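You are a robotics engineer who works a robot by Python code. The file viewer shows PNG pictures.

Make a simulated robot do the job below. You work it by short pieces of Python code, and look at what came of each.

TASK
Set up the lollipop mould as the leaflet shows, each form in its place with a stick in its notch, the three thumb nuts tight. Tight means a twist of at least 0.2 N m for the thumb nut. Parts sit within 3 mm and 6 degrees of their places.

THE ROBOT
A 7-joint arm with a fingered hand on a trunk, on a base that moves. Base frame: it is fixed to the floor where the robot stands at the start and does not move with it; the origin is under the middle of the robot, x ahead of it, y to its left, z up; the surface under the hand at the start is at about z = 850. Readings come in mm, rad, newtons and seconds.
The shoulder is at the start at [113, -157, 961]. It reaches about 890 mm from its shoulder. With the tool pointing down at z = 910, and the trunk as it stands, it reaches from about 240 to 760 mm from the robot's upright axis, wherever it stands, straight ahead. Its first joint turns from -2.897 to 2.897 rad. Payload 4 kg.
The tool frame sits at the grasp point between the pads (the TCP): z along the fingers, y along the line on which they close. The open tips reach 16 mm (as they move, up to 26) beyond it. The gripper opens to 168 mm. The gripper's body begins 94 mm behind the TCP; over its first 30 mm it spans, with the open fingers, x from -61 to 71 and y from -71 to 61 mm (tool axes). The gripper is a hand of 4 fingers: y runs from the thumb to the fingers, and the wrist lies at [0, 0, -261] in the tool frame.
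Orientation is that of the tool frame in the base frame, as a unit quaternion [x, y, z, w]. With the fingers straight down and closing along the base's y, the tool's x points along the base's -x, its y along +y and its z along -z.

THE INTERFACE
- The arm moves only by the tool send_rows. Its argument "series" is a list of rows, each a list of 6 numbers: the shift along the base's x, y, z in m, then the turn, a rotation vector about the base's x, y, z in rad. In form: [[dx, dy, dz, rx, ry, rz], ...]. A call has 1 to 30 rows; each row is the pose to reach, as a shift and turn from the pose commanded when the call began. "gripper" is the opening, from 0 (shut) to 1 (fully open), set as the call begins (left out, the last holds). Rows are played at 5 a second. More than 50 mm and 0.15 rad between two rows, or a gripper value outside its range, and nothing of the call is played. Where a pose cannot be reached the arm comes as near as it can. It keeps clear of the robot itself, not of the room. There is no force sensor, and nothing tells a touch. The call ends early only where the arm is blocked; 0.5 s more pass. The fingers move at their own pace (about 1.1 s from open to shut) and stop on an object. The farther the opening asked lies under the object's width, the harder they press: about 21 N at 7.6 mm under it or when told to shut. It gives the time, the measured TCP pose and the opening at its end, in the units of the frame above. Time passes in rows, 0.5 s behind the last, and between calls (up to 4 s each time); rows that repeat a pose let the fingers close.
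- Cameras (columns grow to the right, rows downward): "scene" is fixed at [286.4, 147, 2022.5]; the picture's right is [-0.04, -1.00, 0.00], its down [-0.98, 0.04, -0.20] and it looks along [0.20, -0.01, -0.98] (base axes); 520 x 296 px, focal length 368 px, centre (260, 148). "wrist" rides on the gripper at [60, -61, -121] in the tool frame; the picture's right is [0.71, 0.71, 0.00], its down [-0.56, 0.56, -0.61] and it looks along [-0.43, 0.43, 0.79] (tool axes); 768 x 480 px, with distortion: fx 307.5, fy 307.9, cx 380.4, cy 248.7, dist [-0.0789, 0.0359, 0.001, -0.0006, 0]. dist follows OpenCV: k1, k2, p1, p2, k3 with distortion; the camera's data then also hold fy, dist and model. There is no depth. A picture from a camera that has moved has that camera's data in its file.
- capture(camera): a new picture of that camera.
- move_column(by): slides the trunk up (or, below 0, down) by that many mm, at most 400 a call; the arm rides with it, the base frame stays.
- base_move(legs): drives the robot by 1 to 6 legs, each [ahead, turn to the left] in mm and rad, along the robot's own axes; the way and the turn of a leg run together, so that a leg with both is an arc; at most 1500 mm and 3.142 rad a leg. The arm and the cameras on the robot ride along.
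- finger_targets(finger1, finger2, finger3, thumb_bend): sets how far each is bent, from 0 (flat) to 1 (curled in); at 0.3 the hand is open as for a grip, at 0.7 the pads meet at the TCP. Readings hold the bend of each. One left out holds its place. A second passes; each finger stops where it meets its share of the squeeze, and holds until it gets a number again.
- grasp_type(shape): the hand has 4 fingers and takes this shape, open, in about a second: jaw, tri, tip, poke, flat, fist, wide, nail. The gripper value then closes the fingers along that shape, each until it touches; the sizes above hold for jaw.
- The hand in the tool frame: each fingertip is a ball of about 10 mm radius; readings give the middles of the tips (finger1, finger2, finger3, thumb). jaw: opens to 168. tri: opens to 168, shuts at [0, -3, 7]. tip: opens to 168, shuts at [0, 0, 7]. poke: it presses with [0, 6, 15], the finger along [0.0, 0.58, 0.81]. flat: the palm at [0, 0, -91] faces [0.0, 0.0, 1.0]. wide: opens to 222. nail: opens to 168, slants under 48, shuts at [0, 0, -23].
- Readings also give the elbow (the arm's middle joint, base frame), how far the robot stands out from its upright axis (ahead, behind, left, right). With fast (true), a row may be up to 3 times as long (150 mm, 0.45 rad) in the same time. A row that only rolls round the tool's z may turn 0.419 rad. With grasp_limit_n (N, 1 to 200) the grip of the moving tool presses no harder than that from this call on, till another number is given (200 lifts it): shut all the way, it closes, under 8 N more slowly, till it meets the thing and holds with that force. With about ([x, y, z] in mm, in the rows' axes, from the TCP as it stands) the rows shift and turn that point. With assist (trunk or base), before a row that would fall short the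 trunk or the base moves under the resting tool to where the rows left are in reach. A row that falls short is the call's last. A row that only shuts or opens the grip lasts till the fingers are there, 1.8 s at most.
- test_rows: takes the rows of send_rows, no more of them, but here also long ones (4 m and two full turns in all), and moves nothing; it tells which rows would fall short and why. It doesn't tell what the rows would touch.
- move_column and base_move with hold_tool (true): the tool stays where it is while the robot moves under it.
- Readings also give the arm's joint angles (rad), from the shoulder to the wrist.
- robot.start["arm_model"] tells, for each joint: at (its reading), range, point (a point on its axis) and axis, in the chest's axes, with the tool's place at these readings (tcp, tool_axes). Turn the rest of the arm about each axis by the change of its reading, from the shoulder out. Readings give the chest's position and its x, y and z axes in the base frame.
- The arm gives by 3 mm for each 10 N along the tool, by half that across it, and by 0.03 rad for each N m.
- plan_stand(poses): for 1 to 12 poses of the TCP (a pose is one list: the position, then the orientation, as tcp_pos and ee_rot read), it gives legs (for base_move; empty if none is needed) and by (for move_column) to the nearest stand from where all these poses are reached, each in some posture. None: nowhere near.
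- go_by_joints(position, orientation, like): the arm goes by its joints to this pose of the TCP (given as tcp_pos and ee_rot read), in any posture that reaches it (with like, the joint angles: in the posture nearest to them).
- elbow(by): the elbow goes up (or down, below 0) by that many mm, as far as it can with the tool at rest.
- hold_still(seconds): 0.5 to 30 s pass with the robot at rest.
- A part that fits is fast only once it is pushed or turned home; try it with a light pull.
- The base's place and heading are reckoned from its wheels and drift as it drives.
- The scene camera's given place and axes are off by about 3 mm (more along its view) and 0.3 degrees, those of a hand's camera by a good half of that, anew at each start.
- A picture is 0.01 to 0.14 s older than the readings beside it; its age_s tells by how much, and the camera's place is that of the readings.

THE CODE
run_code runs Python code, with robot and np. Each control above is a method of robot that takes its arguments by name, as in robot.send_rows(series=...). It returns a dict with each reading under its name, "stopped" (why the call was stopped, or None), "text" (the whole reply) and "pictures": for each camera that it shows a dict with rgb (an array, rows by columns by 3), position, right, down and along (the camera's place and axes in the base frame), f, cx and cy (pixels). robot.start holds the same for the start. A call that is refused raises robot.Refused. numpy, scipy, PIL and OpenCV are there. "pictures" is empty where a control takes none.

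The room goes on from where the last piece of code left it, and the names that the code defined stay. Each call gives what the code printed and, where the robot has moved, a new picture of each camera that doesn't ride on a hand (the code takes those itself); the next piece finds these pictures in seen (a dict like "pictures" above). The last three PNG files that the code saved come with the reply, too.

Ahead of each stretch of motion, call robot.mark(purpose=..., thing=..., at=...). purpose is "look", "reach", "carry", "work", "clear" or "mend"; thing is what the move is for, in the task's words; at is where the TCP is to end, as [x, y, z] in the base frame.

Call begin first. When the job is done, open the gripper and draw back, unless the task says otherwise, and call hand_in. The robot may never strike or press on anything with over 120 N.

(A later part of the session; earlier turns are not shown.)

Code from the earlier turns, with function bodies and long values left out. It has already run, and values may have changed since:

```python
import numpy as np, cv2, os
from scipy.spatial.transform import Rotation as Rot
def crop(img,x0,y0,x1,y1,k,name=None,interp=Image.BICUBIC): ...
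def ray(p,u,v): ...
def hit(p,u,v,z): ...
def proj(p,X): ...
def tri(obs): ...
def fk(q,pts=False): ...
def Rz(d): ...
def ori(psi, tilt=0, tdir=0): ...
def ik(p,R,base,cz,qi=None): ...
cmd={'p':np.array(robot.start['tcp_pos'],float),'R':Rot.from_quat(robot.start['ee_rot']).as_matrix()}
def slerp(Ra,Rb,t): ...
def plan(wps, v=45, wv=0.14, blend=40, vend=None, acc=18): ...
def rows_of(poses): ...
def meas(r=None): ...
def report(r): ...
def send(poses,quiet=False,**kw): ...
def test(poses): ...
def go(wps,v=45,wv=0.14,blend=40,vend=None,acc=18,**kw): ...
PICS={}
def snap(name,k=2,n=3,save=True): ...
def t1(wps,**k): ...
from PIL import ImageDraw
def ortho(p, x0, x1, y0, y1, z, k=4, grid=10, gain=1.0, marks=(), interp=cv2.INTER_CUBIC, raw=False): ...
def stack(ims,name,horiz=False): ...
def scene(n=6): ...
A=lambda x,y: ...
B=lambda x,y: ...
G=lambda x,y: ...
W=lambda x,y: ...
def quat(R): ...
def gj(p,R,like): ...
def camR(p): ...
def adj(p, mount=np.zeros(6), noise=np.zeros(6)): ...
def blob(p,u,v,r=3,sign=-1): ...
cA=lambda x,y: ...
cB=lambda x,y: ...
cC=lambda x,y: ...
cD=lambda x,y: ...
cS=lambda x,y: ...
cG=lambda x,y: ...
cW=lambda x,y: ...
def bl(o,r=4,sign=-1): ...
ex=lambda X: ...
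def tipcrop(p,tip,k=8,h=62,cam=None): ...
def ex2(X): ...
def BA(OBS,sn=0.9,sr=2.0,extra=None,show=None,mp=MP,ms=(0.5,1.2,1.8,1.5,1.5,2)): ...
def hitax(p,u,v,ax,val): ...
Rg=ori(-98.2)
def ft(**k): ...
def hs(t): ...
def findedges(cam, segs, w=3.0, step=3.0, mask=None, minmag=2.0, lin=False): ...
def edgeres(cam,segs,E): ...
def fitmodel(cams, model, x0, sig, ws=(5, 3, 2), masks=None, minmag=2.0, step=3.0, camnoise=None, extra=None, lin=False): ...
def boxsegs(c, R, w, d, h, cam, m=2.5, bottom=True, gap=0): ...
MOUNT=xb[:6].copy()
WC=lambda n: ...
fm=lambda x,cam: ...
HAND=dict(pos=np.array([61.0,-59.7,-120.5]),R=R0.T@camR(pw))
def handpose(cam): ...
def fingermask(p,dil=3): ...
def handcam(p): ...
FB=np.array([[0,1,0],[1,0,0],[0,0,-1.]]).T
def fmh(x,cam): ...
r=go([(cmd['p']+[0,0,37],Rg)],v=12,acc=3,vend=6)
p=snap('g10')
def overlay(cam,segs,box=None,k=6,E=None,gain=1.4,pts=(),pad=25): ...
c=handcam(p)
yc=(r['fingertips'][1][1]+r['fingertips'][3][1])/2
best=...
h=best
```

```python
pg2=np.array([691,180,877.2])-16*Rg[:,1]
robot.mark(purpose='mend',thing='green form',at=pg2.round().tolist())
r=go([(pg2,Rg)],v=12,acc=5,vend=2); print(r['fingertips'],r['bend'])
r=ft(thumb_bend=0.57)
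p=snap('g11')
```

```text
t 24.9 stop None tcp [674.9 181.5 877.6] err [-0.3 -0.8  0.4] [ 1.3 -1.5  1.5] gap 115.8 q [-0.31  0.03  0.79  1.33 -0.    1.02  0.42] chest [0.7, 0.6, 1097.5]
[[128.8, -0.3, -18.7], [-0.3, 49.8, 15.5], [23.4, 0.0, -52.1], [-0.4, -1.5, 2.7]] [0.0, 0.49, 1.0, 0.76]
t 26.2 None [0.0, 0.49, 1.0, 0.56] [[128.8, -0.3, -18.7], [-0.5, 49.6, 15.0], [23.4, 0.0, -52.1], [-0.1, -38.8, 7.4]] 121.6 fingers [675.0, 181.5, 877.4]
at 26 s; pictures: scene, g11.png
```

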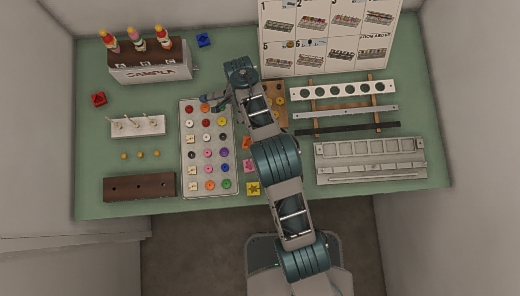

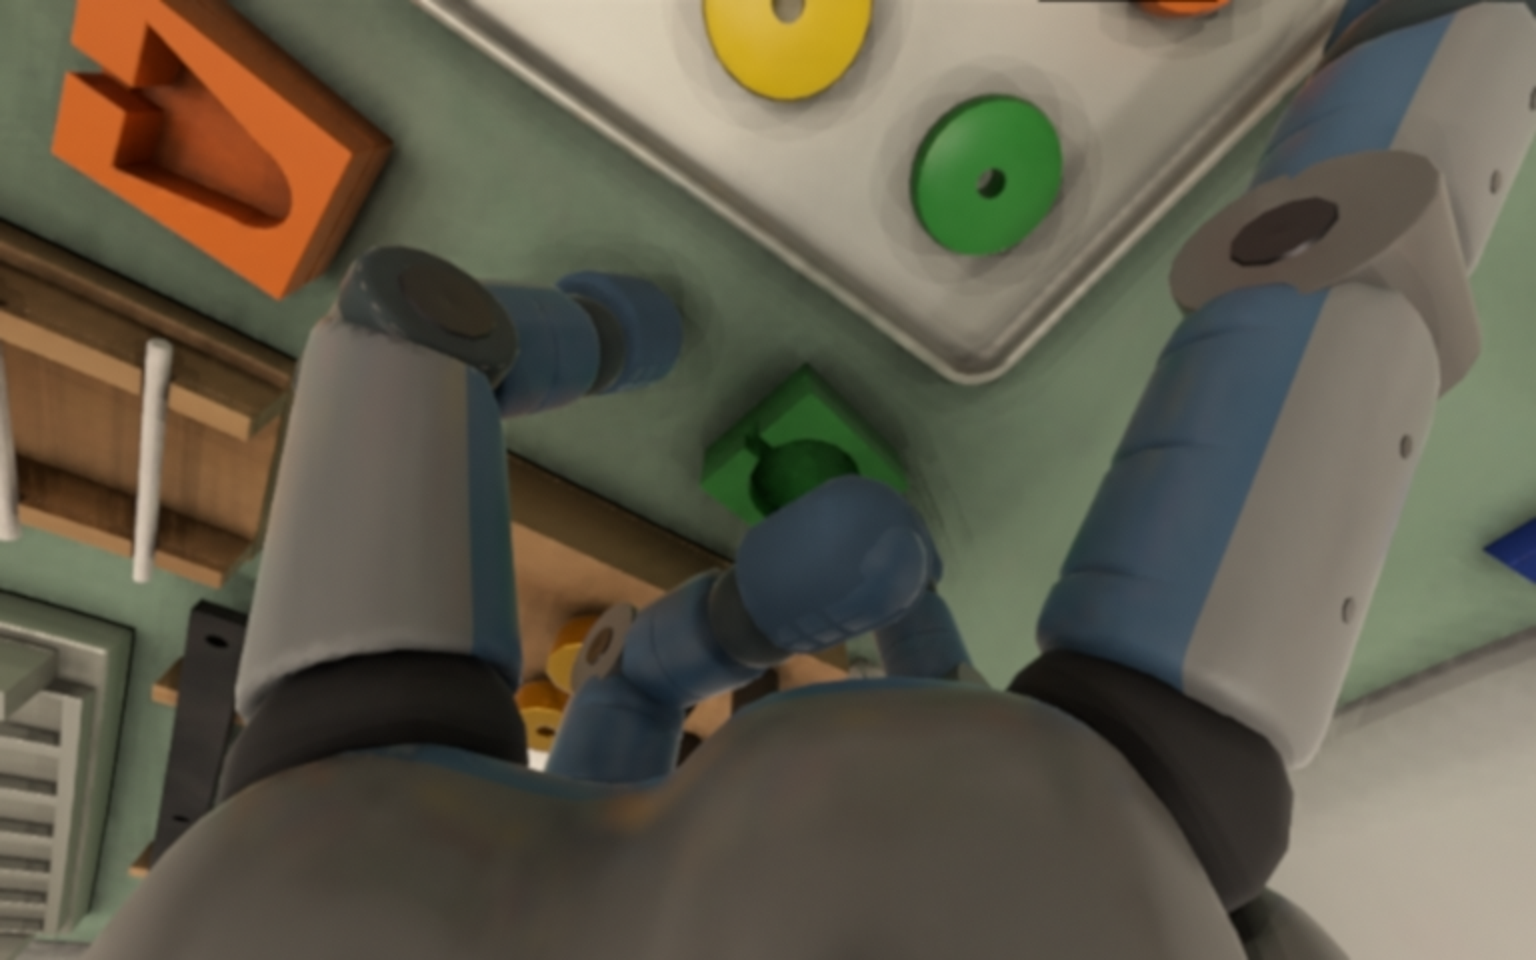

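```python
c=handcam(PICS['g11'])
h=fitmodel([c],fmh,[0,16,10.3,0,0,0],[3,5,1,0.5,0.5,8],ws=(8,5,3,2),masks=[fingermask(c,4)],minmag=0.8,step=2); print(h['x'].round(2),h['sd'].round(2),h['rms'])
assert h['rms'][0][0]>50 and h['rms'][0][1]<0.3
r=ft(finger2=0.51)
pg=cmd['p']+cmd['R']@(h['x'][:3]-[0,0,2.6]); Rg=cmd['R']@Rot.from_rotvec([0,0,np.radians(h['x'][5])]).as_matrix(); print(pg)
robot.mark(purpose='reach',thing='green form',at=pg.round().tolist())
r=go([(pg,Rg)],v=10,acc=4,vend=3); print(r['fingertips'],r['bend'])
r=ft(finger2=0.615,thumb_bend=0.615)
p=snap('g12'); c=handcam(p)
h=fitmodel([c],fmh,[0,0,2.6,0,0,0],[3,5,2,3,3,8],ws=(6,4,3,2),masks=[fingermask(c,4)],minmag=0.8,step=2); print(h['x'].round(2),h['sd'].round(2),h['rms'])
overlay(c,fmh(h['x'],c),E=h['E'][0],k=7,gain=2,pts=[r['fingertips'][1],r['fingertips'][3]]).save('a.png')
```

```text
[-0.13 17.47 10.53  0.17  0.03  0.44] [0.12 0.14 0.33 0.23 0.22 0.16] [(114, 0.08)]
t 27.4 None [0.0, 0.45, 1.0, 0.56] [[128.8, -0.3, -18.7], [0.5, 61.9, 11.5], [23.4, 0.0, -52.1], [-0.4, -39.3, 6.8]] 121.7 fingers [675.0, 181.5, 877.4]
[692.43988926 179.65884855 869.27200249]
t 28.7 stop None tcp [693.  179.1 868.9] err [ 0.6 -0.6 -0.4] [ 0.2  2.8 -0.5] gap 121.7 q [-0.3   0.03  0.87  1.21 -0.    1.06  0.42] chest [0.7, 0.6, 1097.5]
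[[128.8, -0.3, -18.7], [-0.5, 49.5, 6.0], [23.4, 0.0, -52.1], [-0.4, -39.3, 6.8]] [0.0, 0.51, 1.0, 0.56]
t 29.9 None [0.0, 0.61, 1.0, 0.61] [[128.8, -0.3, -18.7], [0.6, 29.7, 7.0], [23.4, 0.0, -52.1], [0.1, -29.2, 6.5]] 119.5 fingers [693.0, 179.0, 869.1]
[-0.04 -1.73  2.26  0.31  0.11  0.04] [0.09 0.09 0.23 0.35 0.21 0.19] [(113, 0.12)]
at 30 s; pictures: scene, g12.png, a.png
```

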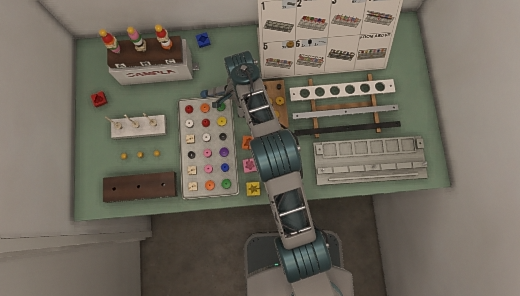

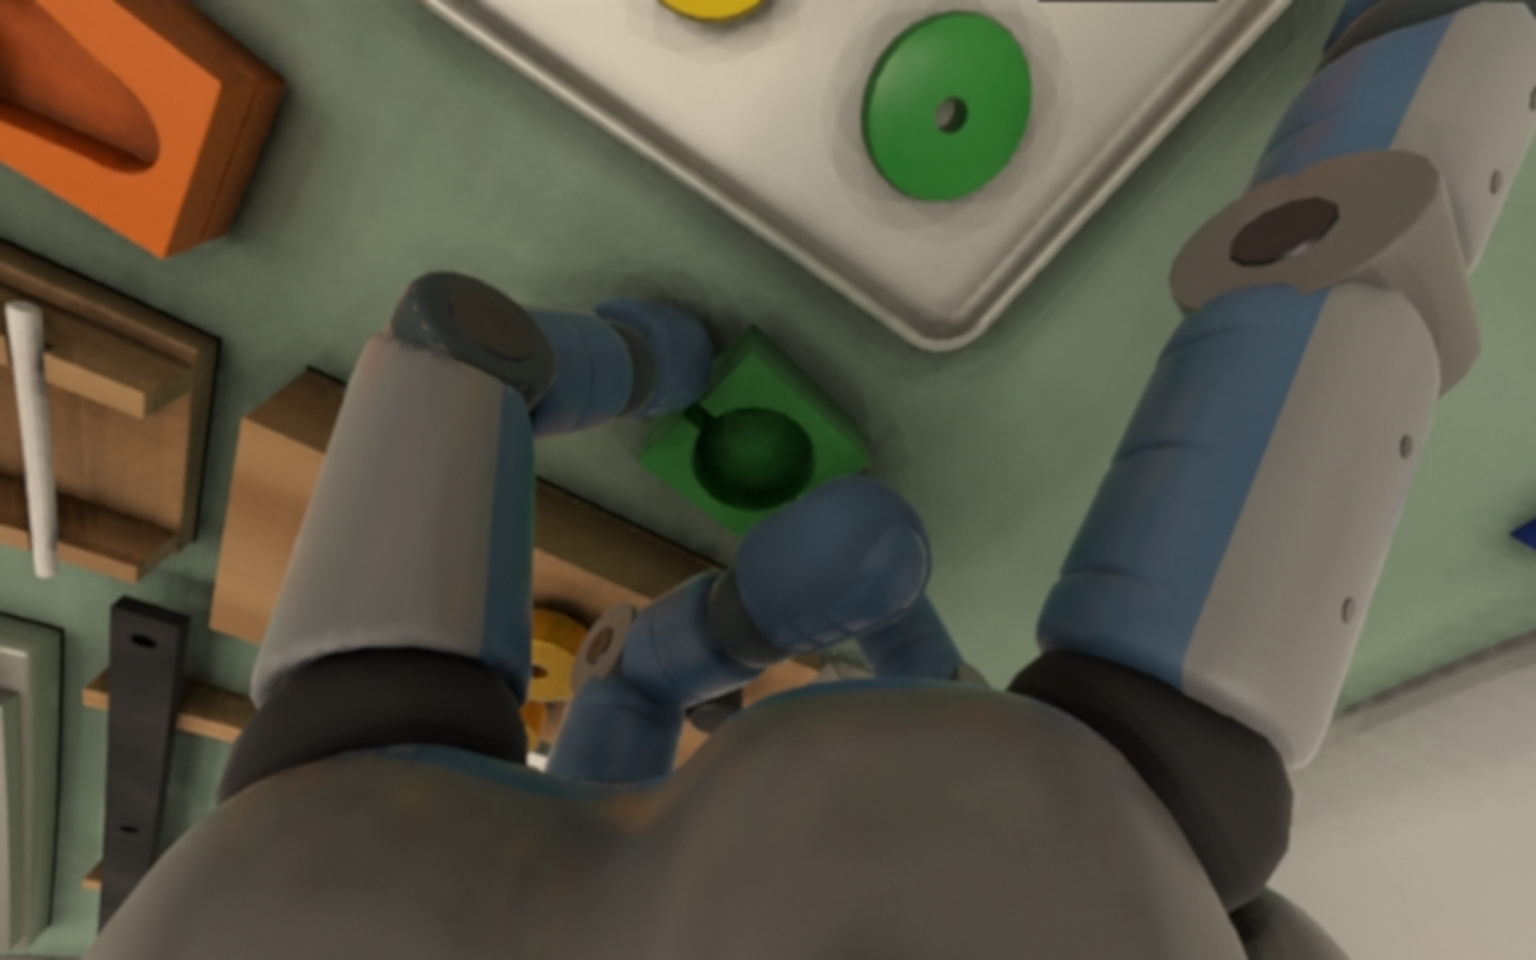

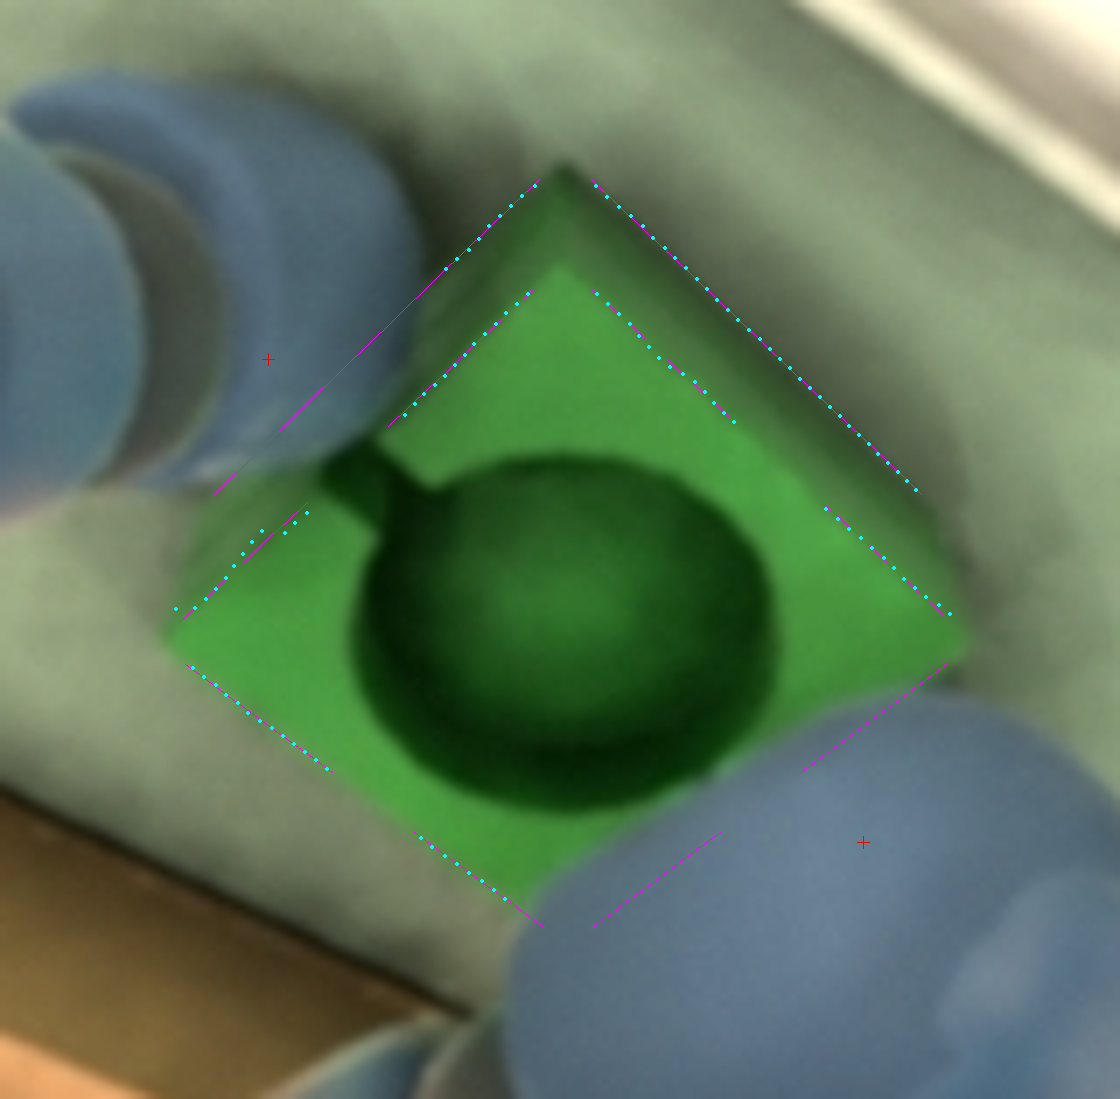

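```python
r=ft(finger2=0.635,thumb_bend=0.635)
p=snap('g13',save=False); c=handcam(p)
h=fitmodel([c],fmh,h['x'],[3,5,2,3,3,8],ws=(5,3,2),masks=[fingermask(c,4)],minmag=0.8,step=2); print(h['x'].round(2),h['sd'].round(2),h['rms'])
overlay(c,fmh(h['x'],c),E=h['E'][0],k=5,gain=2,pts=[r['fingertips'][1],r['fingertips'][3]]).save('a.png')
```

```text
t 30.8 None [0.0, 0.59, 1.0, 0.65] [[128.8, -0.3, -18.7], [0.5, 31.8, 9.5], [23.4, 0.0, -52.1], [0.7, -21.7, 6.9]] 118.4 fingers [691.6, 180.4, 870.0]
[ 0.18  1.11  3.49 -0.6   0.3  -0.72] [0.1  0.13 0.27 0.5  0.22 0.21] [(88, 0.16)]
at 31 s; pictures: scene, a.png
```

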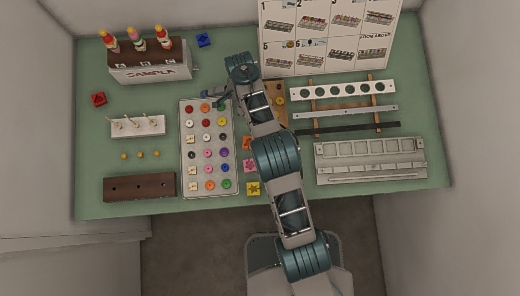

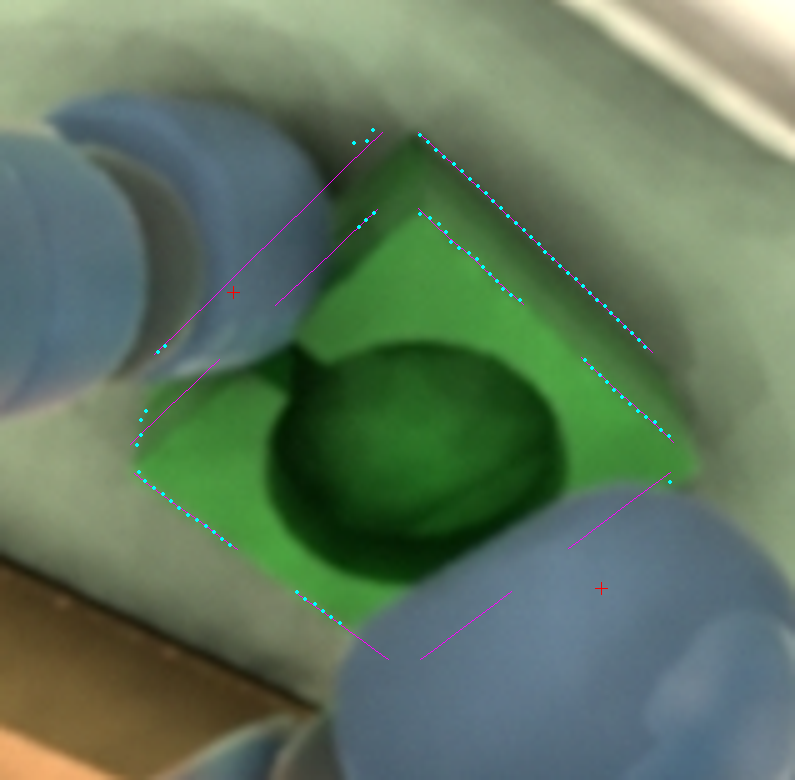

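```python
robot.mark(purpose='carry',thing='green form',at=[692,180,895])
r=go([(cmd['p']+[0,0,26],Rg)],v=12,acc=3,vend=6); print(r['fingertips'],r['bend'])
p=snap('g14',save=False); c=handcam(p)
def inhand(p,x0=None,flip=False,show=True):
    c=handcam(p); T=np.array(p['tips']); mid=(T[1]+T[3])/2; tl=np.degrees(np.arctan2(T[1][2]-T[3][2],T[1][1]-T[3][1])); best=None
    for dy in (0,2,-2):
      for k in (1,1.6):
        h=fitmodel([c],fmh,[0,mid[1]+dy,mid[2]-4.5,k*tl,0,0] if x0 is None else x0,[3,5,3,6,5,8],ws=(5,3,2),masks=[fingermask(c,4)],minmag=0.8,step=2)
        h['score']=np.sum(np.abs(edgeres(c,fmh(h['x'],c),h['E'][0]))<0.35)
        if best is None or h['score']>best['score']: best=h
    h=best; print('in hand',h['x'].round(2),h['sd'].round(2),h['rms'],h['score'])
    if show: overlay(c,fmh(h['x'],c),E=h['E'][0],k=5,gain=2,pts=[T[1],T[3]]).save('a.png')
    return h
h=inhand(p)
```

```text
t 32.0 stop None tcp [692.8 179.2 895.2] err [ 0.4 -0.5 -0.1] [ 4.1 -1.7  0.8] gap 117.8 q [-0.3   0.03  0.83  1.19 -0.01  1.12  0.42] chest [0.7, 0.7, 1097.5]
[[128.8, -0.3, -18.7], [0.5, 31.8, 9.5], [23.4, 0.0, -52.1], [0.7, -21.6, 7.0]] [0.0, 0.58, 1.0, 0.65]
in hand [ 0.32  4.21  3.73  2.96 -0.45  0.46] [0.11 0.12 0.29 0.44 0.24 0.21] [(96, 0.16)] 73
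at 32 s; pictures: scene, a.png
```

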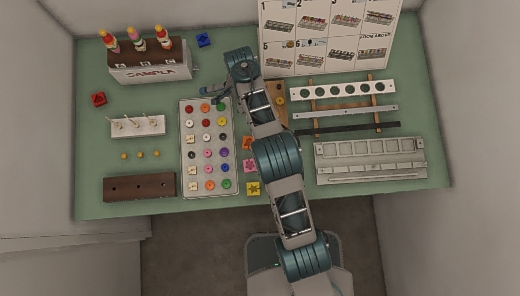

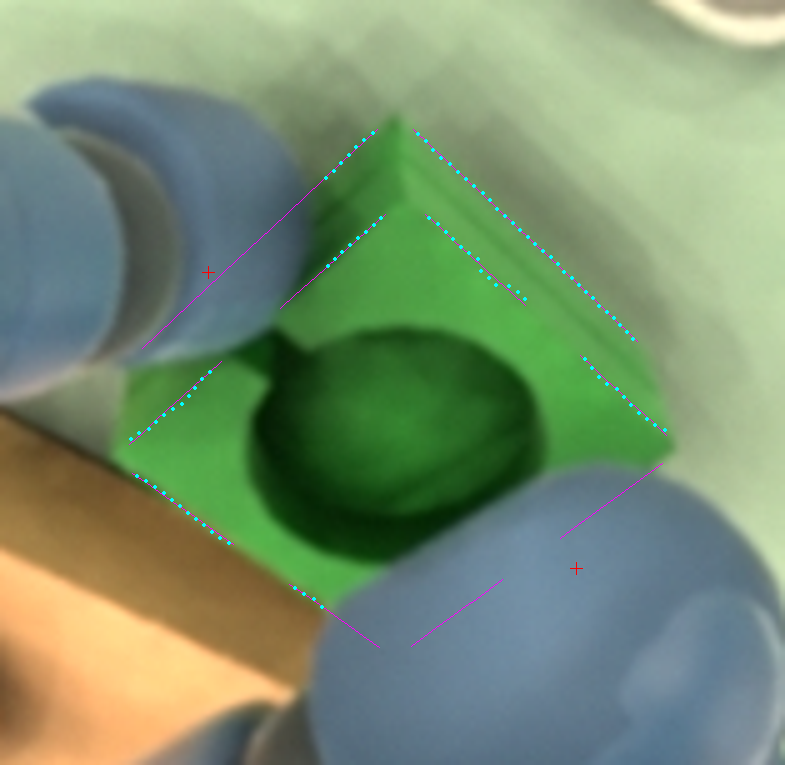

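```python
def formR(hx,FBm=FB): return Rot.from_rotvec(np.radians(hx[3:6])).as_matrix()@FBm
def tool_for(top,yaw,hx,FBm=FB):
    Rt=Rz(yaw)@formR(hx,FBm).T; return np.array(top,float)-Rt@hx[:3],Rt
pt,Rt=tool_for([514.5,-186.5,867+17+22],0.6,h['x']); print(pt,Rt.round(3))
robot.mark(purpose='carry',thing='green form',at=pt.round().tolist())
mid=cmd['p']+[-10,-15,45]
r=go([(mid,slerp(Rg,Rt,0.1)),(pt+[10,25,32],Rt),(pt,Rt)],blend=35,vend=8); print(r['fingertips'])
p=snap('m1'); h=inhand(p)
```

```text
[ 510.11237984 -186.93165347  909.50256965] [[-0.019  0.998  0.051]
 [ 1.     0.018  0.009]
 [ 0.008  0.052 -0.999]]
t 35.2 stop None tcp [ 510.  -187.4  909.1] err [-0.1 -0.5 -0.4] [-1.  -0.8 -0.1] gap 117.8 q [ 0.31  0.16  0.19  2.17 -0.04  0.74 -0.46] chest [-0.2, 0.1, 1096.8]
[[128.8, -0.3, -18.7], [0.5, 31.8, 9.5], [23.4, 0.0, -52.1], [0.7, -21.6, 7.0]]
in hand [-0.29  4.76  5.04  3.35  0.11  0.59] [0.1  0.11 0.28 0.42 0.23 0.22] [(93, 0.07)] 86
at 35 s; pictures: scene, m1.png, a.png
```

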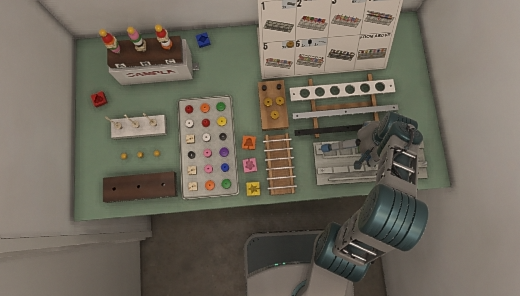

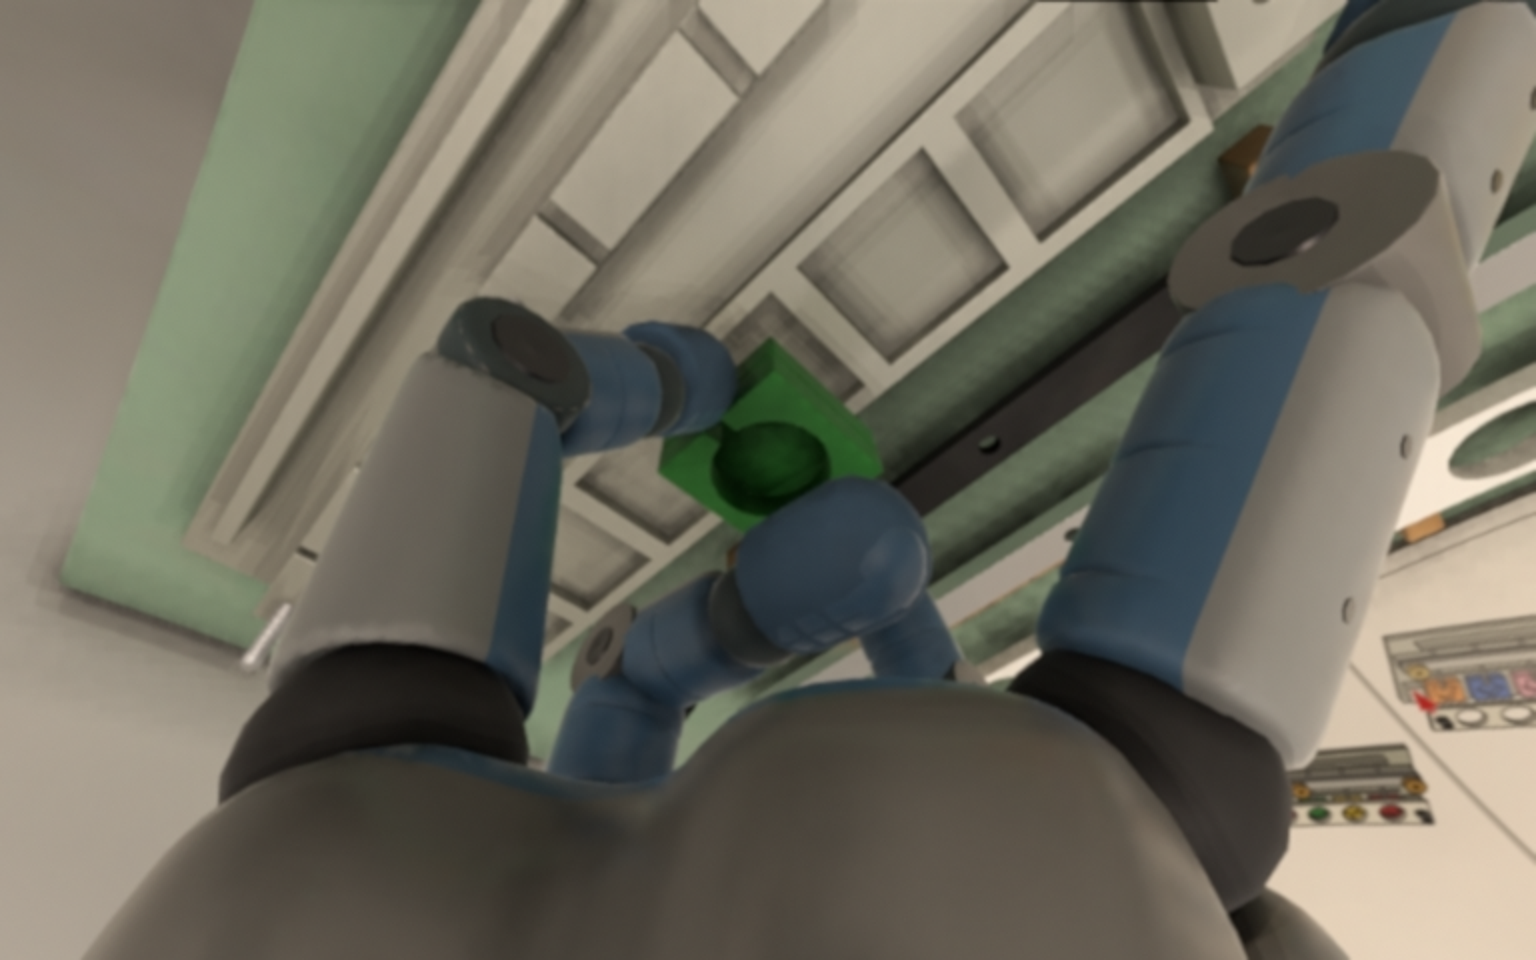

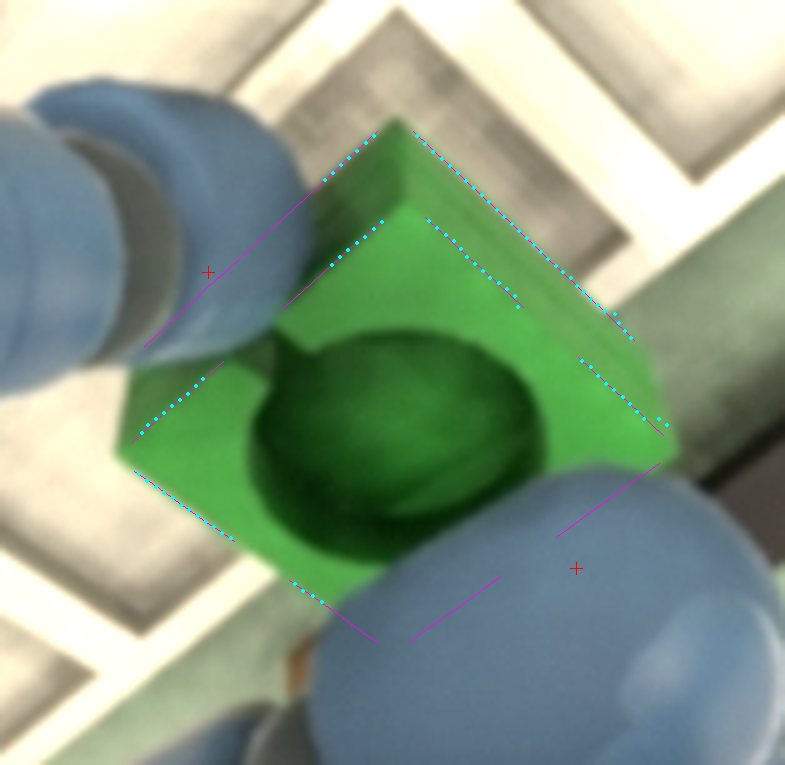

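```python
for gam in (1.0,1.6,2.2):
    for n in ('g14','m1'):
        c=handcam(PICS[n]); m=fingermask(c,4); c['rgb']=255*(c['rgb']/255.)**gam*(1+1.2*(gam-1))
        hh=fitmodel([c],fmh,h['x'],[3,5,3,6,5,8],ws=(3,2),masks=[m],minmag=0.5,step=2); print(gam,n,hh['x'].round(2),hh['rms'])
m1=PICS['m1']
prof=m1['rgb'][146,470:510].astype(float).mean(1); print(prof.round())
stack([ortho(WC('m1'),400,560,-330,-40,867,5,gain=1.4)],'b.png')
```

```text
1.0 g14 [ 0.32  4.21  3.74  2.97 -0.45  0.46] [(96, 0.15)]
1.0 m1 [-0.29  4.76  5.05  3.36  0.11  0.6 ] [(93, 0.07)]
1.6 g14 [ 0.22  4.28  3.95  3.23 -0.21  0.46] [(96, 0.15)]
1.6 m1 [-0.16  4.59  4.64  3.71  0.3   0.69] [(95, 0.08)]
2.2 g14 [0.13 4.35 4.15 3.48 0.02 0.43] [(96, 0.19)]
2.2 m1 [-0.07  4.44  4.29  4.07  0.61  0.78] [(95, 0.07)]
[133. 131. 129. 127. 125. 122. 118. 115. 113. 112. 109. 102.  90.  79.
  70.  66.  67.  71.  84. 104. 127. 148. 160. 164. 165. 164. 165. 164.
 163. 163. 163. 161. 154. 138. 114.  90.  75.  72.  72.  73.]
at 35 s; pictures: b.png
```

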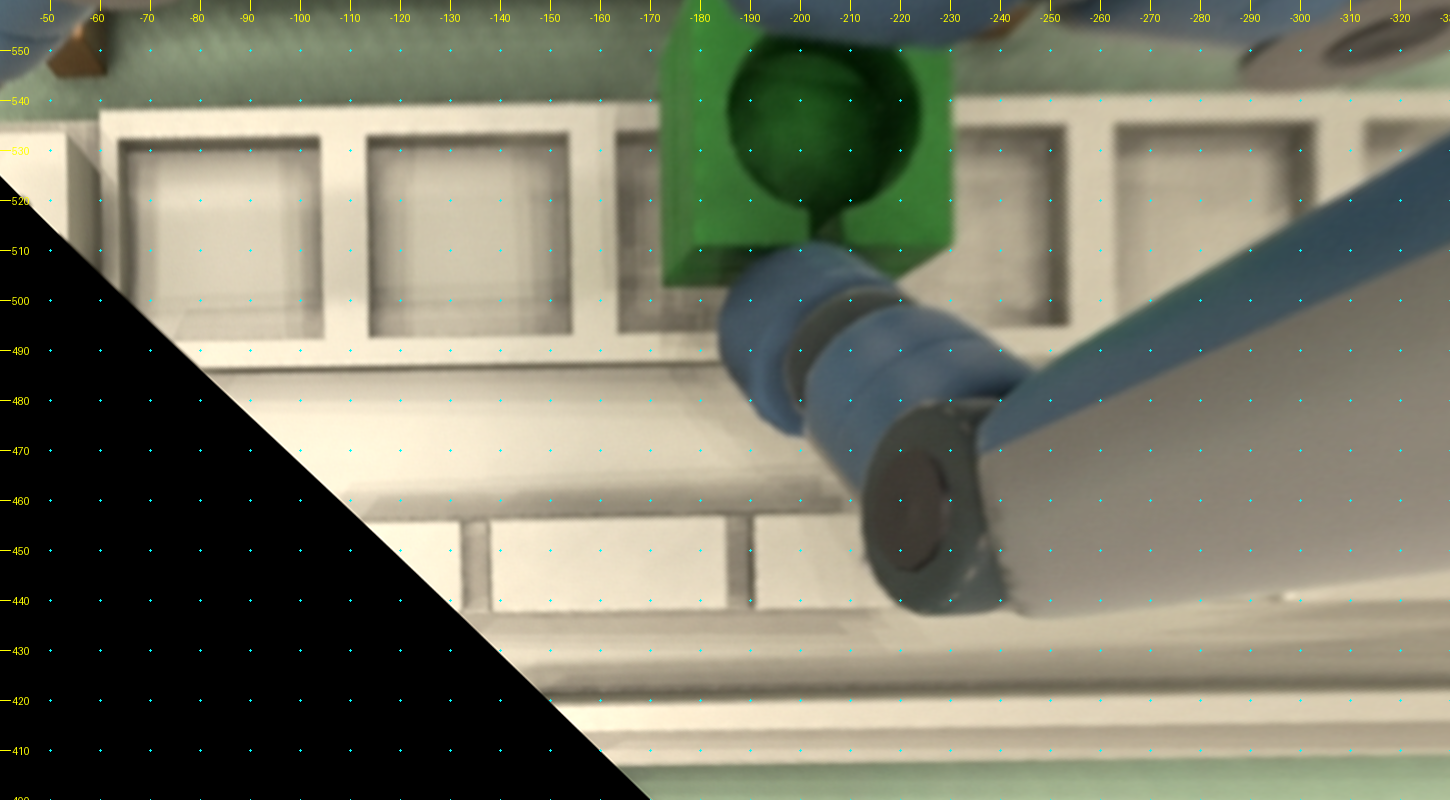

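```python
def linz(p):
    q=dict(p); q['srgb']=p.get('srgb',p['rgb']); q['rgb']=600*(q['srgb']/255.)**2.2; return q
def midjoint(r,z):
    K=np.array([43.,-94]); T=np.array([r,z]); d=np.linalg.norm(T-K); d=min(d,114.9); a=(59**2-56**2+d*d)/(2*d); hh=np.sqrt(max(59**2-a*a,0)); e=(T-K)/np.linalg.norm(T-K)
    return K+a*e+hh*np.array([e[1],-e[0]])
DIRS=np.array([[1,0,0],[0,1,0],[-1,0,0],[0,-1,0.]])
def handmask(p,dil=3):
    c=handcam(p); m=np.zeros((480,768),np.uint8); ez=np.array([0,0,1.])
    cv2.fillPoly(m,[np.array([(30,480),(105,405),(112,340),(180,318),(262,325),(268,380),(330,385),(370,345),(440,335),(505,340),(525,322),(600,330),(645,375),(650,430),(685,480)])],1)
    for i in range(4):
        T=np.array(p['tips'][i]); r_=T@DIRS[i]; M=midjoint(r_,T[2]); M3=M[0]*DIRS[i]+M[1]*ez; K3=43*DIRS[i]-94*ez
        for A_,B_,ra,rb in ((K3,M3,14,14),(M3,T,12,9)):
            for t in np.linspace(0,1,10):
                C=A_+t*(B_-A_); rr=ra+t*(rb-ra); n=C-c['position']; n/=np.linalg.norm(n); e1=np.cross(n,ez+1e-3); e1/=np.linalg.norm(e1); e2=np.cross(n,e1); a=np.linspace(0,2*np.pi,16)
                P=C+rr*(np.outer(np.cos(a),e1)+np.outer(np.sin(a),e2))
                if ((P-c['position'])@c['along']).min()<12: continue
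                uv=np.clip(proj(c,P),-500,1500); cv2.fillPoly(m,[uv.round().astype(np.int32)],1)
    q=dict(p); q['rgb']=p.get('srgb',p['rgb'])
    m=cv2.dilate(m,np.ones((2*dil+1,2*dil+1),np.uint8)); m[:5,510:615]=1
    return (m>0)|fingermask(q,dil+1)
_ov=overlay
def overlay(cam,*a,**k):
    c=dict(cam); c['rgb']=cam.get('srgb',cam['rgb']); return _ov(c,*a,**k)
WL=lambda n:linz(adj(PICS[n],MOUNT))
PICS['w0']['tips']=robot.start['fingertips']
ns=('g1','g2','g3','g4','g8'); 
f=fitmodel([WL(n) for n in ns],fm,[691.5,180,866,-8.2,40,17],[5,5,5,5,2,3],camnoise=(0.9,2.0),masks=[fingermask(PICS[n],4) for n in ns],minmag=0.5,ws=(4,3,2),step=2)
print(f['x'].round(2),f['sd'].round(2),f['rms'])
ONE=[1/3,1/3,1/3]
MN='x y yaw zrim zridge zpost zstop vp sp wr vr wg v0 v1 vo0 vo1 up'.split()
M0=dict(x=447.5,y=-211,yaw=0.6,zrim=867,zridge=878,zpost=879,zstop=878,vp=66.5,sp=41,wr=18,vr=0,wg=4.8,v0=-32,v1=-26,vo0=26,vo1=26,up=160)
def mouldsegs(M,parts=('pock','rim','ridge','stop'),skip=()):
    R=Rz(M['yaw']); o=np.array([M['x'],M['y'],0]); P=lambda v,u,z:o+R@np.array([v,u,0.])+[0,0,z]; ev,eu=R[:,0],R[:,1]; S=[]; hs_=M['sp']/2; m=2.5
    U=[125,75,25,-25,-75,-125]
    if 'pock' in parts:
      for i,u in enumerate(U):
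        if i in skip: continue
        for s in(1,-1):
            S.append((P(M['vp']+s*hs_,u-hs_+m,M['zrim']),P(M['vp']+s*hs_,u+hs_-m,M['zrim']),ONE,s*ev))
            S.append((P(M['vp']-hs_+m,u+s*hs_,M['zrim']),P(M['vp']+hs_-m,u+s*hs_,M['zrim']),ONE,s*eu))
    if 'rim' in parts:
        S.append((P(M['vp']-M['vo0'],-145,M['zrim']),P(M['vp']-M['vo0'],145,M['zrim']),ONE,ev)); S.append((P(M['vp']+M['vo1'],-145,M['zrim']),P(M['vp']+M['vo1'],145,M['zrim']),ONE,-ev))
    if 'ridge' in parts:
        B=[152]+U+[-152]; hw=M['wr']/2
        for a,b in zip(B[:-1],B[1:]):
            for s in(1,-1): S.append((P(s*hw,a-5,M['zridge']),P(s*hw,b+5,M['zridge']),ONE,-s*ev))
        for u in U:
            for s in(1,-1): S.append((P(-hw+2,u+s*M['wg']/2,M['zridge']),P(hw-2,u+s*M['wg']/2,M['zridge']),ONE,s*eu))
    if 'stop' in parts:
        S.append((P(M['v0'],-135,M['zstop']),P(M['v0'],135,M['zstop']),ONE,ev)); S.append((P(M['v1'],-135,M['zstop']),P(M['v1'],135,M['zstop']),ONE,-ev))
    return S
def colormask(p,dil=4,thr=0.33):
    a=p.get('srgb',p['rgb']).astype(float); s=(a.max(2)-a.min(2))/(a.max(2)+8)
    return cv2.dilate((s>thr).astype(np.uint8),np.ones((2*dil+1,2*dil+1),np.uint8))>0
free='x y yaw zrim zridge zstop vp sp wr wg v0 v1 vo0 vo1'.split()
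mm=lambda x,cam:mouldsegs({**M0,**dict(zip(free,x))})
ns=('w0','m1'); mk=[handmask(PICS[n])|colormask(PICS[n]) for n in ns]
# start each camera near its own fit
def pnp(n,M,parts=('pock','rim','ridge','stop'),skip=(),ws=(6,4,2.5,2),mask=None,sg=(1.5,3.0),base=None):
    S=mouldsegs(M,parts,skip); c=base or WL(n); mask=(handmask(PICS[n])|colormask(PICS[n])) if mask is None else mask
    return fitmodel([c],lambda x,cam:S,[0],[1],ws=ws,masks=[mask],minmag=2,step=5,camnoise=sg)
F=fitmodel([WL(n) for n in ns],mm,[M0[k] for k in free],[4,4,2,3,3,4,3,2,2,2,3,3,2,2],ws=(5,4,3,2,2),masks=mk,minmag=2,step=5,camnoise=(1.0,2.0))
print({k:(round(a,2),round(b,2)) for k,a,b in zip(free,F['x'],F['sd'])},F['rms']); print(F['cn'].round(1))
overlay(F['cams'][1],mm(F['x'],None),box=(60,0,660,360),k=2,E=F['E'][1],gain=1.2).save('a.png')
overlay(F['cams'][0],mm(F['x'],None),box=(190,0,480,290),k=4,E=F['E'][0],gain=1.2).save('b.png')
```

```text
[691.61 180.11 866.26  -8.15  39.84  17.96] [0.61 0.68 1.45 0.09 0.33 0.2 ] [(96, 0.1), (120, 0.07), (155, 0.12), (122, 0.06), (126, 0.12)]
{'x': (np.float64(448.12), np.float64(0.77)), 'y': (np.float64(-210.65), np.float64(0.75)), 'yaw': (np.float64(0.83), np.float64(0.08)), 'zrim': (np.float64(866.71), np.float64(0.7)), 'zridge': (np.float64(876.1), np.float64(0.7)), 'zstop': (np.float64(876.01), np.float64(0.73)), 'vp': (np.float64(66.98), np.float64(0.07)), 'sp': (np.float64(41.18), np.float64(0.05)), 'wr': (np.float64(17.24), np.float64(0.06)), 'wg': (np.float64(5.86), np.float64(0.09)), 'v0': (np.float64(-31.57), np.float64(0.05)), 'v1': (np.float64(-26.29), np.float64(0.05)), 'vo0': (np.float64(25.76), np.float64(0.05)), 'vo1': (np.float64(26.01), np.float64(0.06))} [(389, 0.07), (513, 0.13)]
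[[-0.6  1.1 -0.3  1.6  1.4  0.8]
 [ 0.6 -1.1  0.6  2.2 -0.2  0. ]]
at 35 s; pictures: a.png, b.png
```

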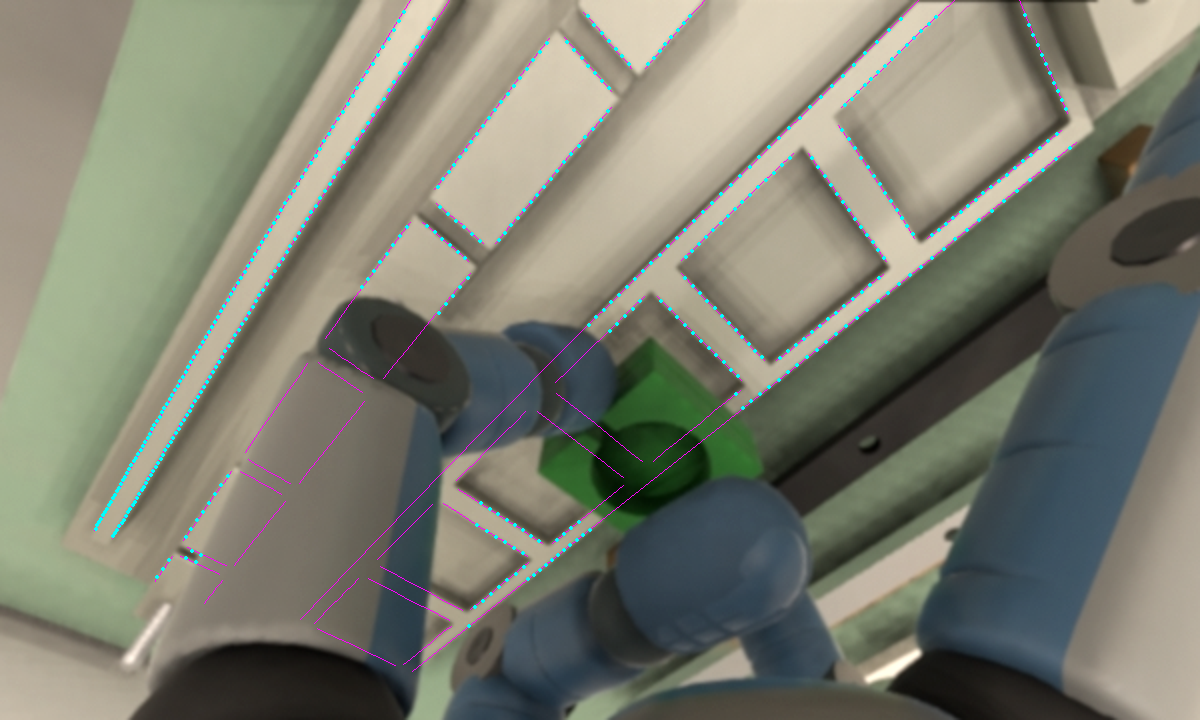

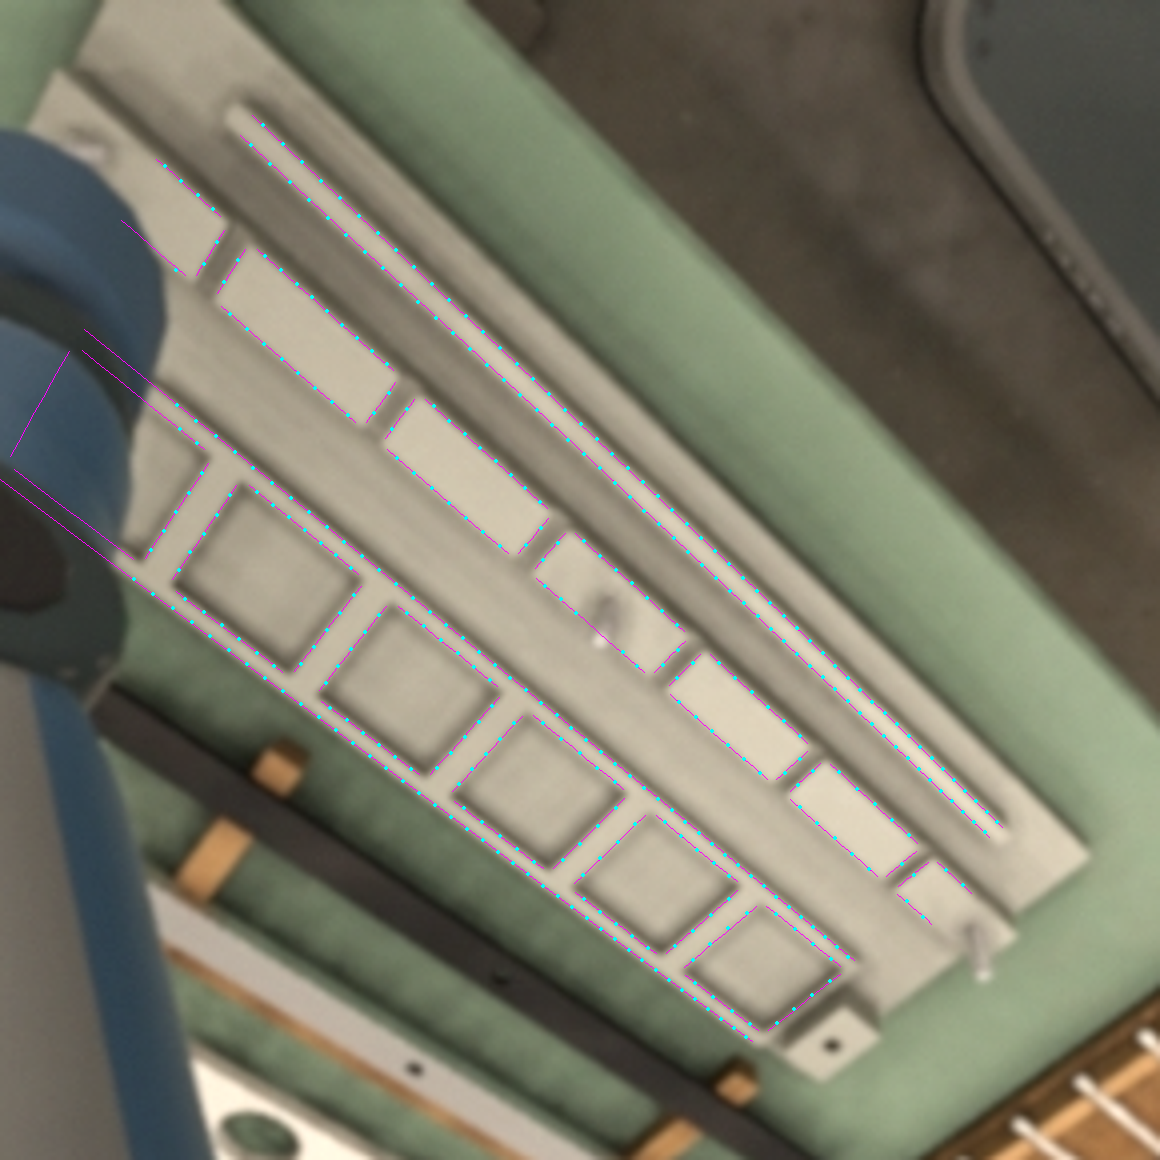

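```python
MM={**M0,**dict(zip(free,map(float,F['x'])))}
FH=17.8
def fmh(x,cam): return boxsegs(x[:3],formR(x,FBc),39.9,39.9,FH,cam)
FBc=FB
def inhand(p,x0=None,show=True,mask=None):
    c=linz(handcam(p)); T=np.array(p['tips']); mid=(T[1]+T[3])/2; tl=np.degrees(np.arctan2(T[1][2]-T[3][2],T[1][1]-T[3][1])); best=None
    mask=fingermask(p,4) if mask is None else mask
    for s in ([[0,mid[1]+dy,mid[2]-4.5,k*tl,0,0] for dy in (0,2,-2) for k in (1.3,)] if x0 is None else [x0]):
        h=fitmodel([c],fmh,s,[3,5,3,6,5,8],ws=(5,3,2) if x0 is None else (3,2),masks=[mask],minmag=0.5,step=2)
        h['score']=np.sum(np.abs(edgeres(c,fmh(h['x'],c),h['E'][0]))<0.35)
        if best is None or h['score']>best['score']: best=h
    h=best; print('in hand',h['x'].round(2),h['sd'].round(2),h['rms'],h['score'])
    if show: overlay(c,fmh(h['x'],c),E=h['E'][0],k=5,gain=1.5,pts=[T[1],T[3]]).save('a.png')
    return h
def Mpt(v,u,z,M=None):
    M=M or MM; return np.array([M['x'],M['y'],0])+Rz(M['yaw'])@np.array([v,u,0.])+[0,0,z]
def Mloc(X,M=None):
    M=M or MM; return Rz(-M['yaw'])@(np.array(X)-[M['x'],M['y'],0])
UU=[125,75,25,-25,-75,-125]
def formstate(n,k,hx,skip=(),mask=None):
    q=pnp(n,MM,skip=skip,mask=mask); tp,tR=handpose(q['cams'][0]); Rf=tR@formR(hx,FBc); bot=tp+tR@hx[:3]-FH*Rf[:,2]
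    d=Mloc(bot)-[MM['vp'],UU[k],MM['zrim']]; a=Rot.from_matrix(Rz(-MM['yaw'])@Rf).as_rotvec()
    print(n,'pnp',q['rms'],q['cn'].round(1),'hand-cmd',(tp-PICS[n]['cmd'][0]).round(2),(1000*Rot.from_matrix(tR@PICS[n]['cmd'][1].T).as_rotvec()).round(1),'| bottom rel. pocket',d.round(2),'deg',np.degrees(a).round(2))
    return dict(bot=bot,Rf=Rf,tp=tp,tR=tR,d=d,q=q)
def correct(st,k,dz,gain=1.0):
    dR=Rot.from_rotvec(gain*Rot.from_matrix(Rz(MM['yaw'])@st['Rf'].T).as_rotvec()).as_matrix()
    tgt=Mpt(MM['vp'],UU[k],MM['zrim']+dz)
    tpn=tgt-dR@(st['bot']-st['tp'])
    return cmd['p']+(tpn-st['tp']),dR@cmd['R']
h=inhand(PICS['m1'],h['x'],show=False); st=formstate('m1',2,h['x'])
pt,Rt=correct(st,2,2.0); print(pt)
robot.mark(purpose='carry',thing='green form',at=(pt-[0,0,5]).round().tolist())
r=go([(pt,Rt)],v=10,acc=5,vend=2)
p=snap('m2',save=False); h=inhand(p,h['x'],show=False); st=formstate('m2',2,h['x'])
c=st['q']['cams'][0]
overlay(c,mouldsegs(MM,('pock',))+boxsegs(st['bot']+FH*st['Rf'][:,2],st['Rf'],39.9,39.9,FH,c),box=(300,130,470,290),k=7,gain=1.5).save('a.png')
```

```text
in hand [-0.18  4.61  4.5   3.36  0.1   0.69] [0.1  0.11 0.28 0.4  0.23 0.21] [(95, 0.1)] 82
m1 pnp [(513, 0.13)] [[ 0.6 -1.2  0.6  2.4  0.   0.1]] hand-cmd [ 0.58 -0.43 -0.05] [ 1.9 -2.6  3.5] | bottom rel. pocket [ 0.69 -2.53 20.7 ] deg [ 0.66  0.25 -0.24]
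[ 509.28356762 -184.18529018  890.77885524]
t 36.4 stop None tcp [ 509.9 -185.4  890.4] err [ 0.6 -1.2 -0.4] [1.8 0.9 2.5] gap 117.8 q [ 0.3   0.16  0.22  2.2  -0.03  0.66 -0.47] chest [-0.2, 0.0, 1096.8]
in hand [ 2.08  2.87 -0.51  2.41  4.06 -0.  ] [0.1  0.11 0.27 0.41 0.21 0.22] [(97, 0.18)] 73
m2 pnp [(547, 0.16)] [[-0.8 -1.1 -0.4  3.7 -0.8  1.2]] hand-cmd [ 1.09 -1.03  0.1 ] [ 4.4 -2.3  5.1] | bottom rel. pocket [-1.29  2.92  7.1 ] deg [ 4.09 -0.91  0.9 ]
at 36 s; pictures: scene, a.png
```

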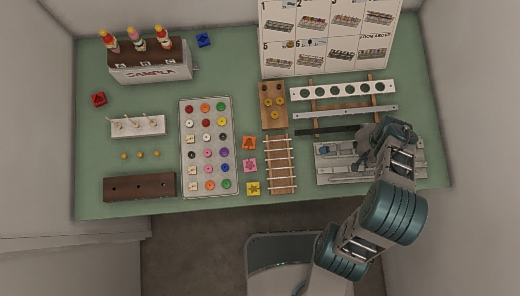

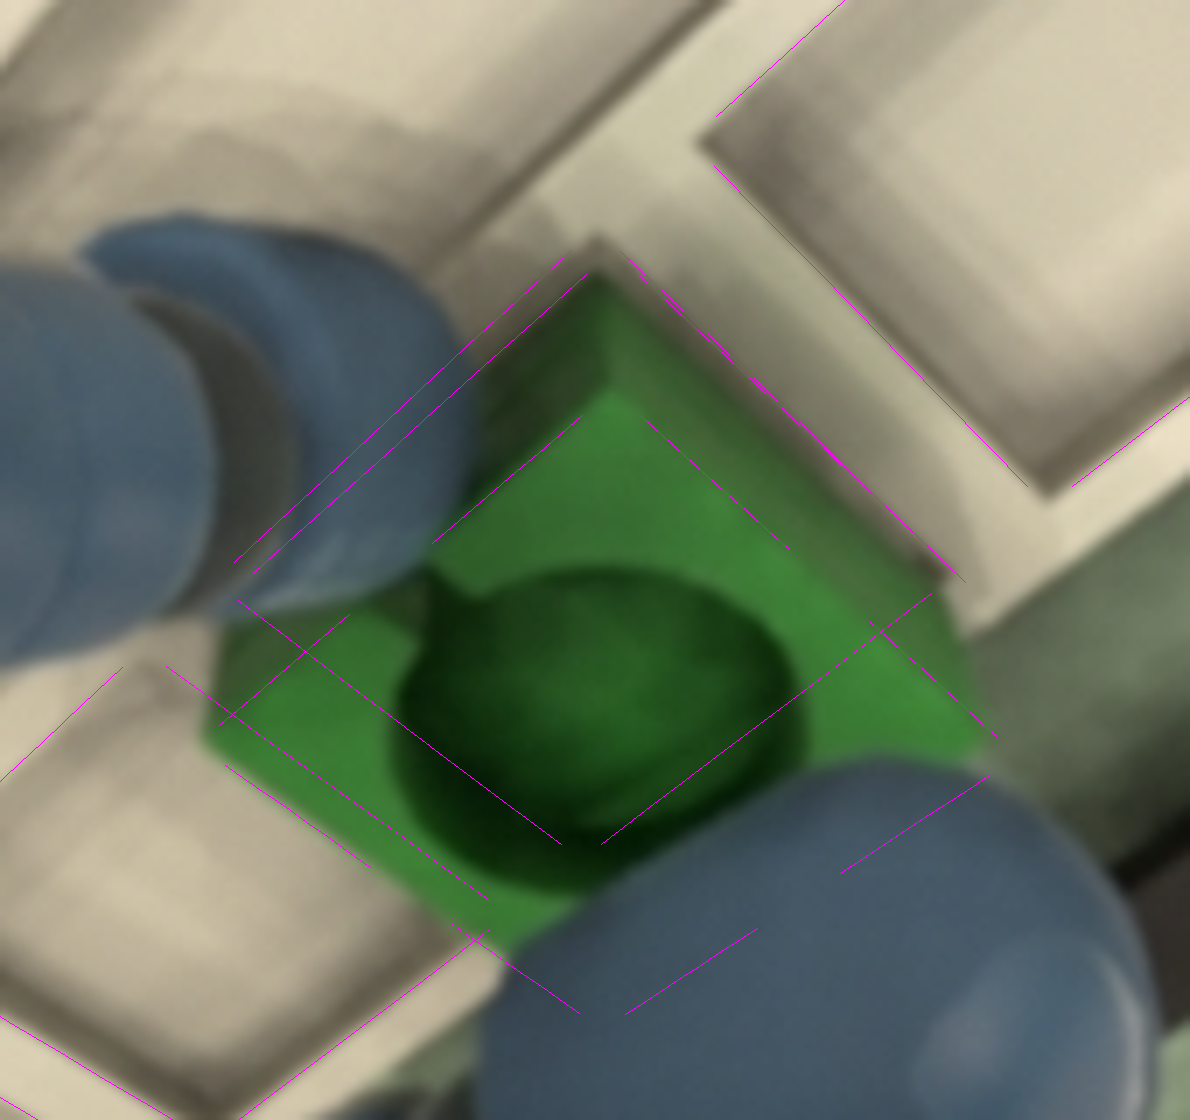

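```python
h=inhand(PICS['m1'],[-0.18,4.61,4.5,3.36,0.1,0.69],show=False); hg=h['x'].copy()
st=formstate('m2',2,hg)
c=st['q']['cams'][0]
overlay(c,mouldsegs(MM,('pock',))+boxsegs(st['bot']+FH*st['Rf'][:,2],st['Rf'],39.9,39.9,FH,c),box=(300,130,470,290),k=7,gain=1.5).save('a.png')
```

```text
in hand [-0.18  4.61  4.49  3.35  0.1   0.69] [0.1  0.11 0.28 0.4  0.23 0.21] [(95, 0.1)] 82
m2 pnp [(547, 0.16)] [[-0.8 -1.1 -0.4  3.7 -0.8  1.2]] hand-cmd [ 1.09 -1.03  0.1 ] [ 4.4 -2.3  5.1] | bottom rel. pocket [ 0.5  -0.53  2.15] deg [0.15 0.01 0.09]
at 36 s; pictures: a.png
```

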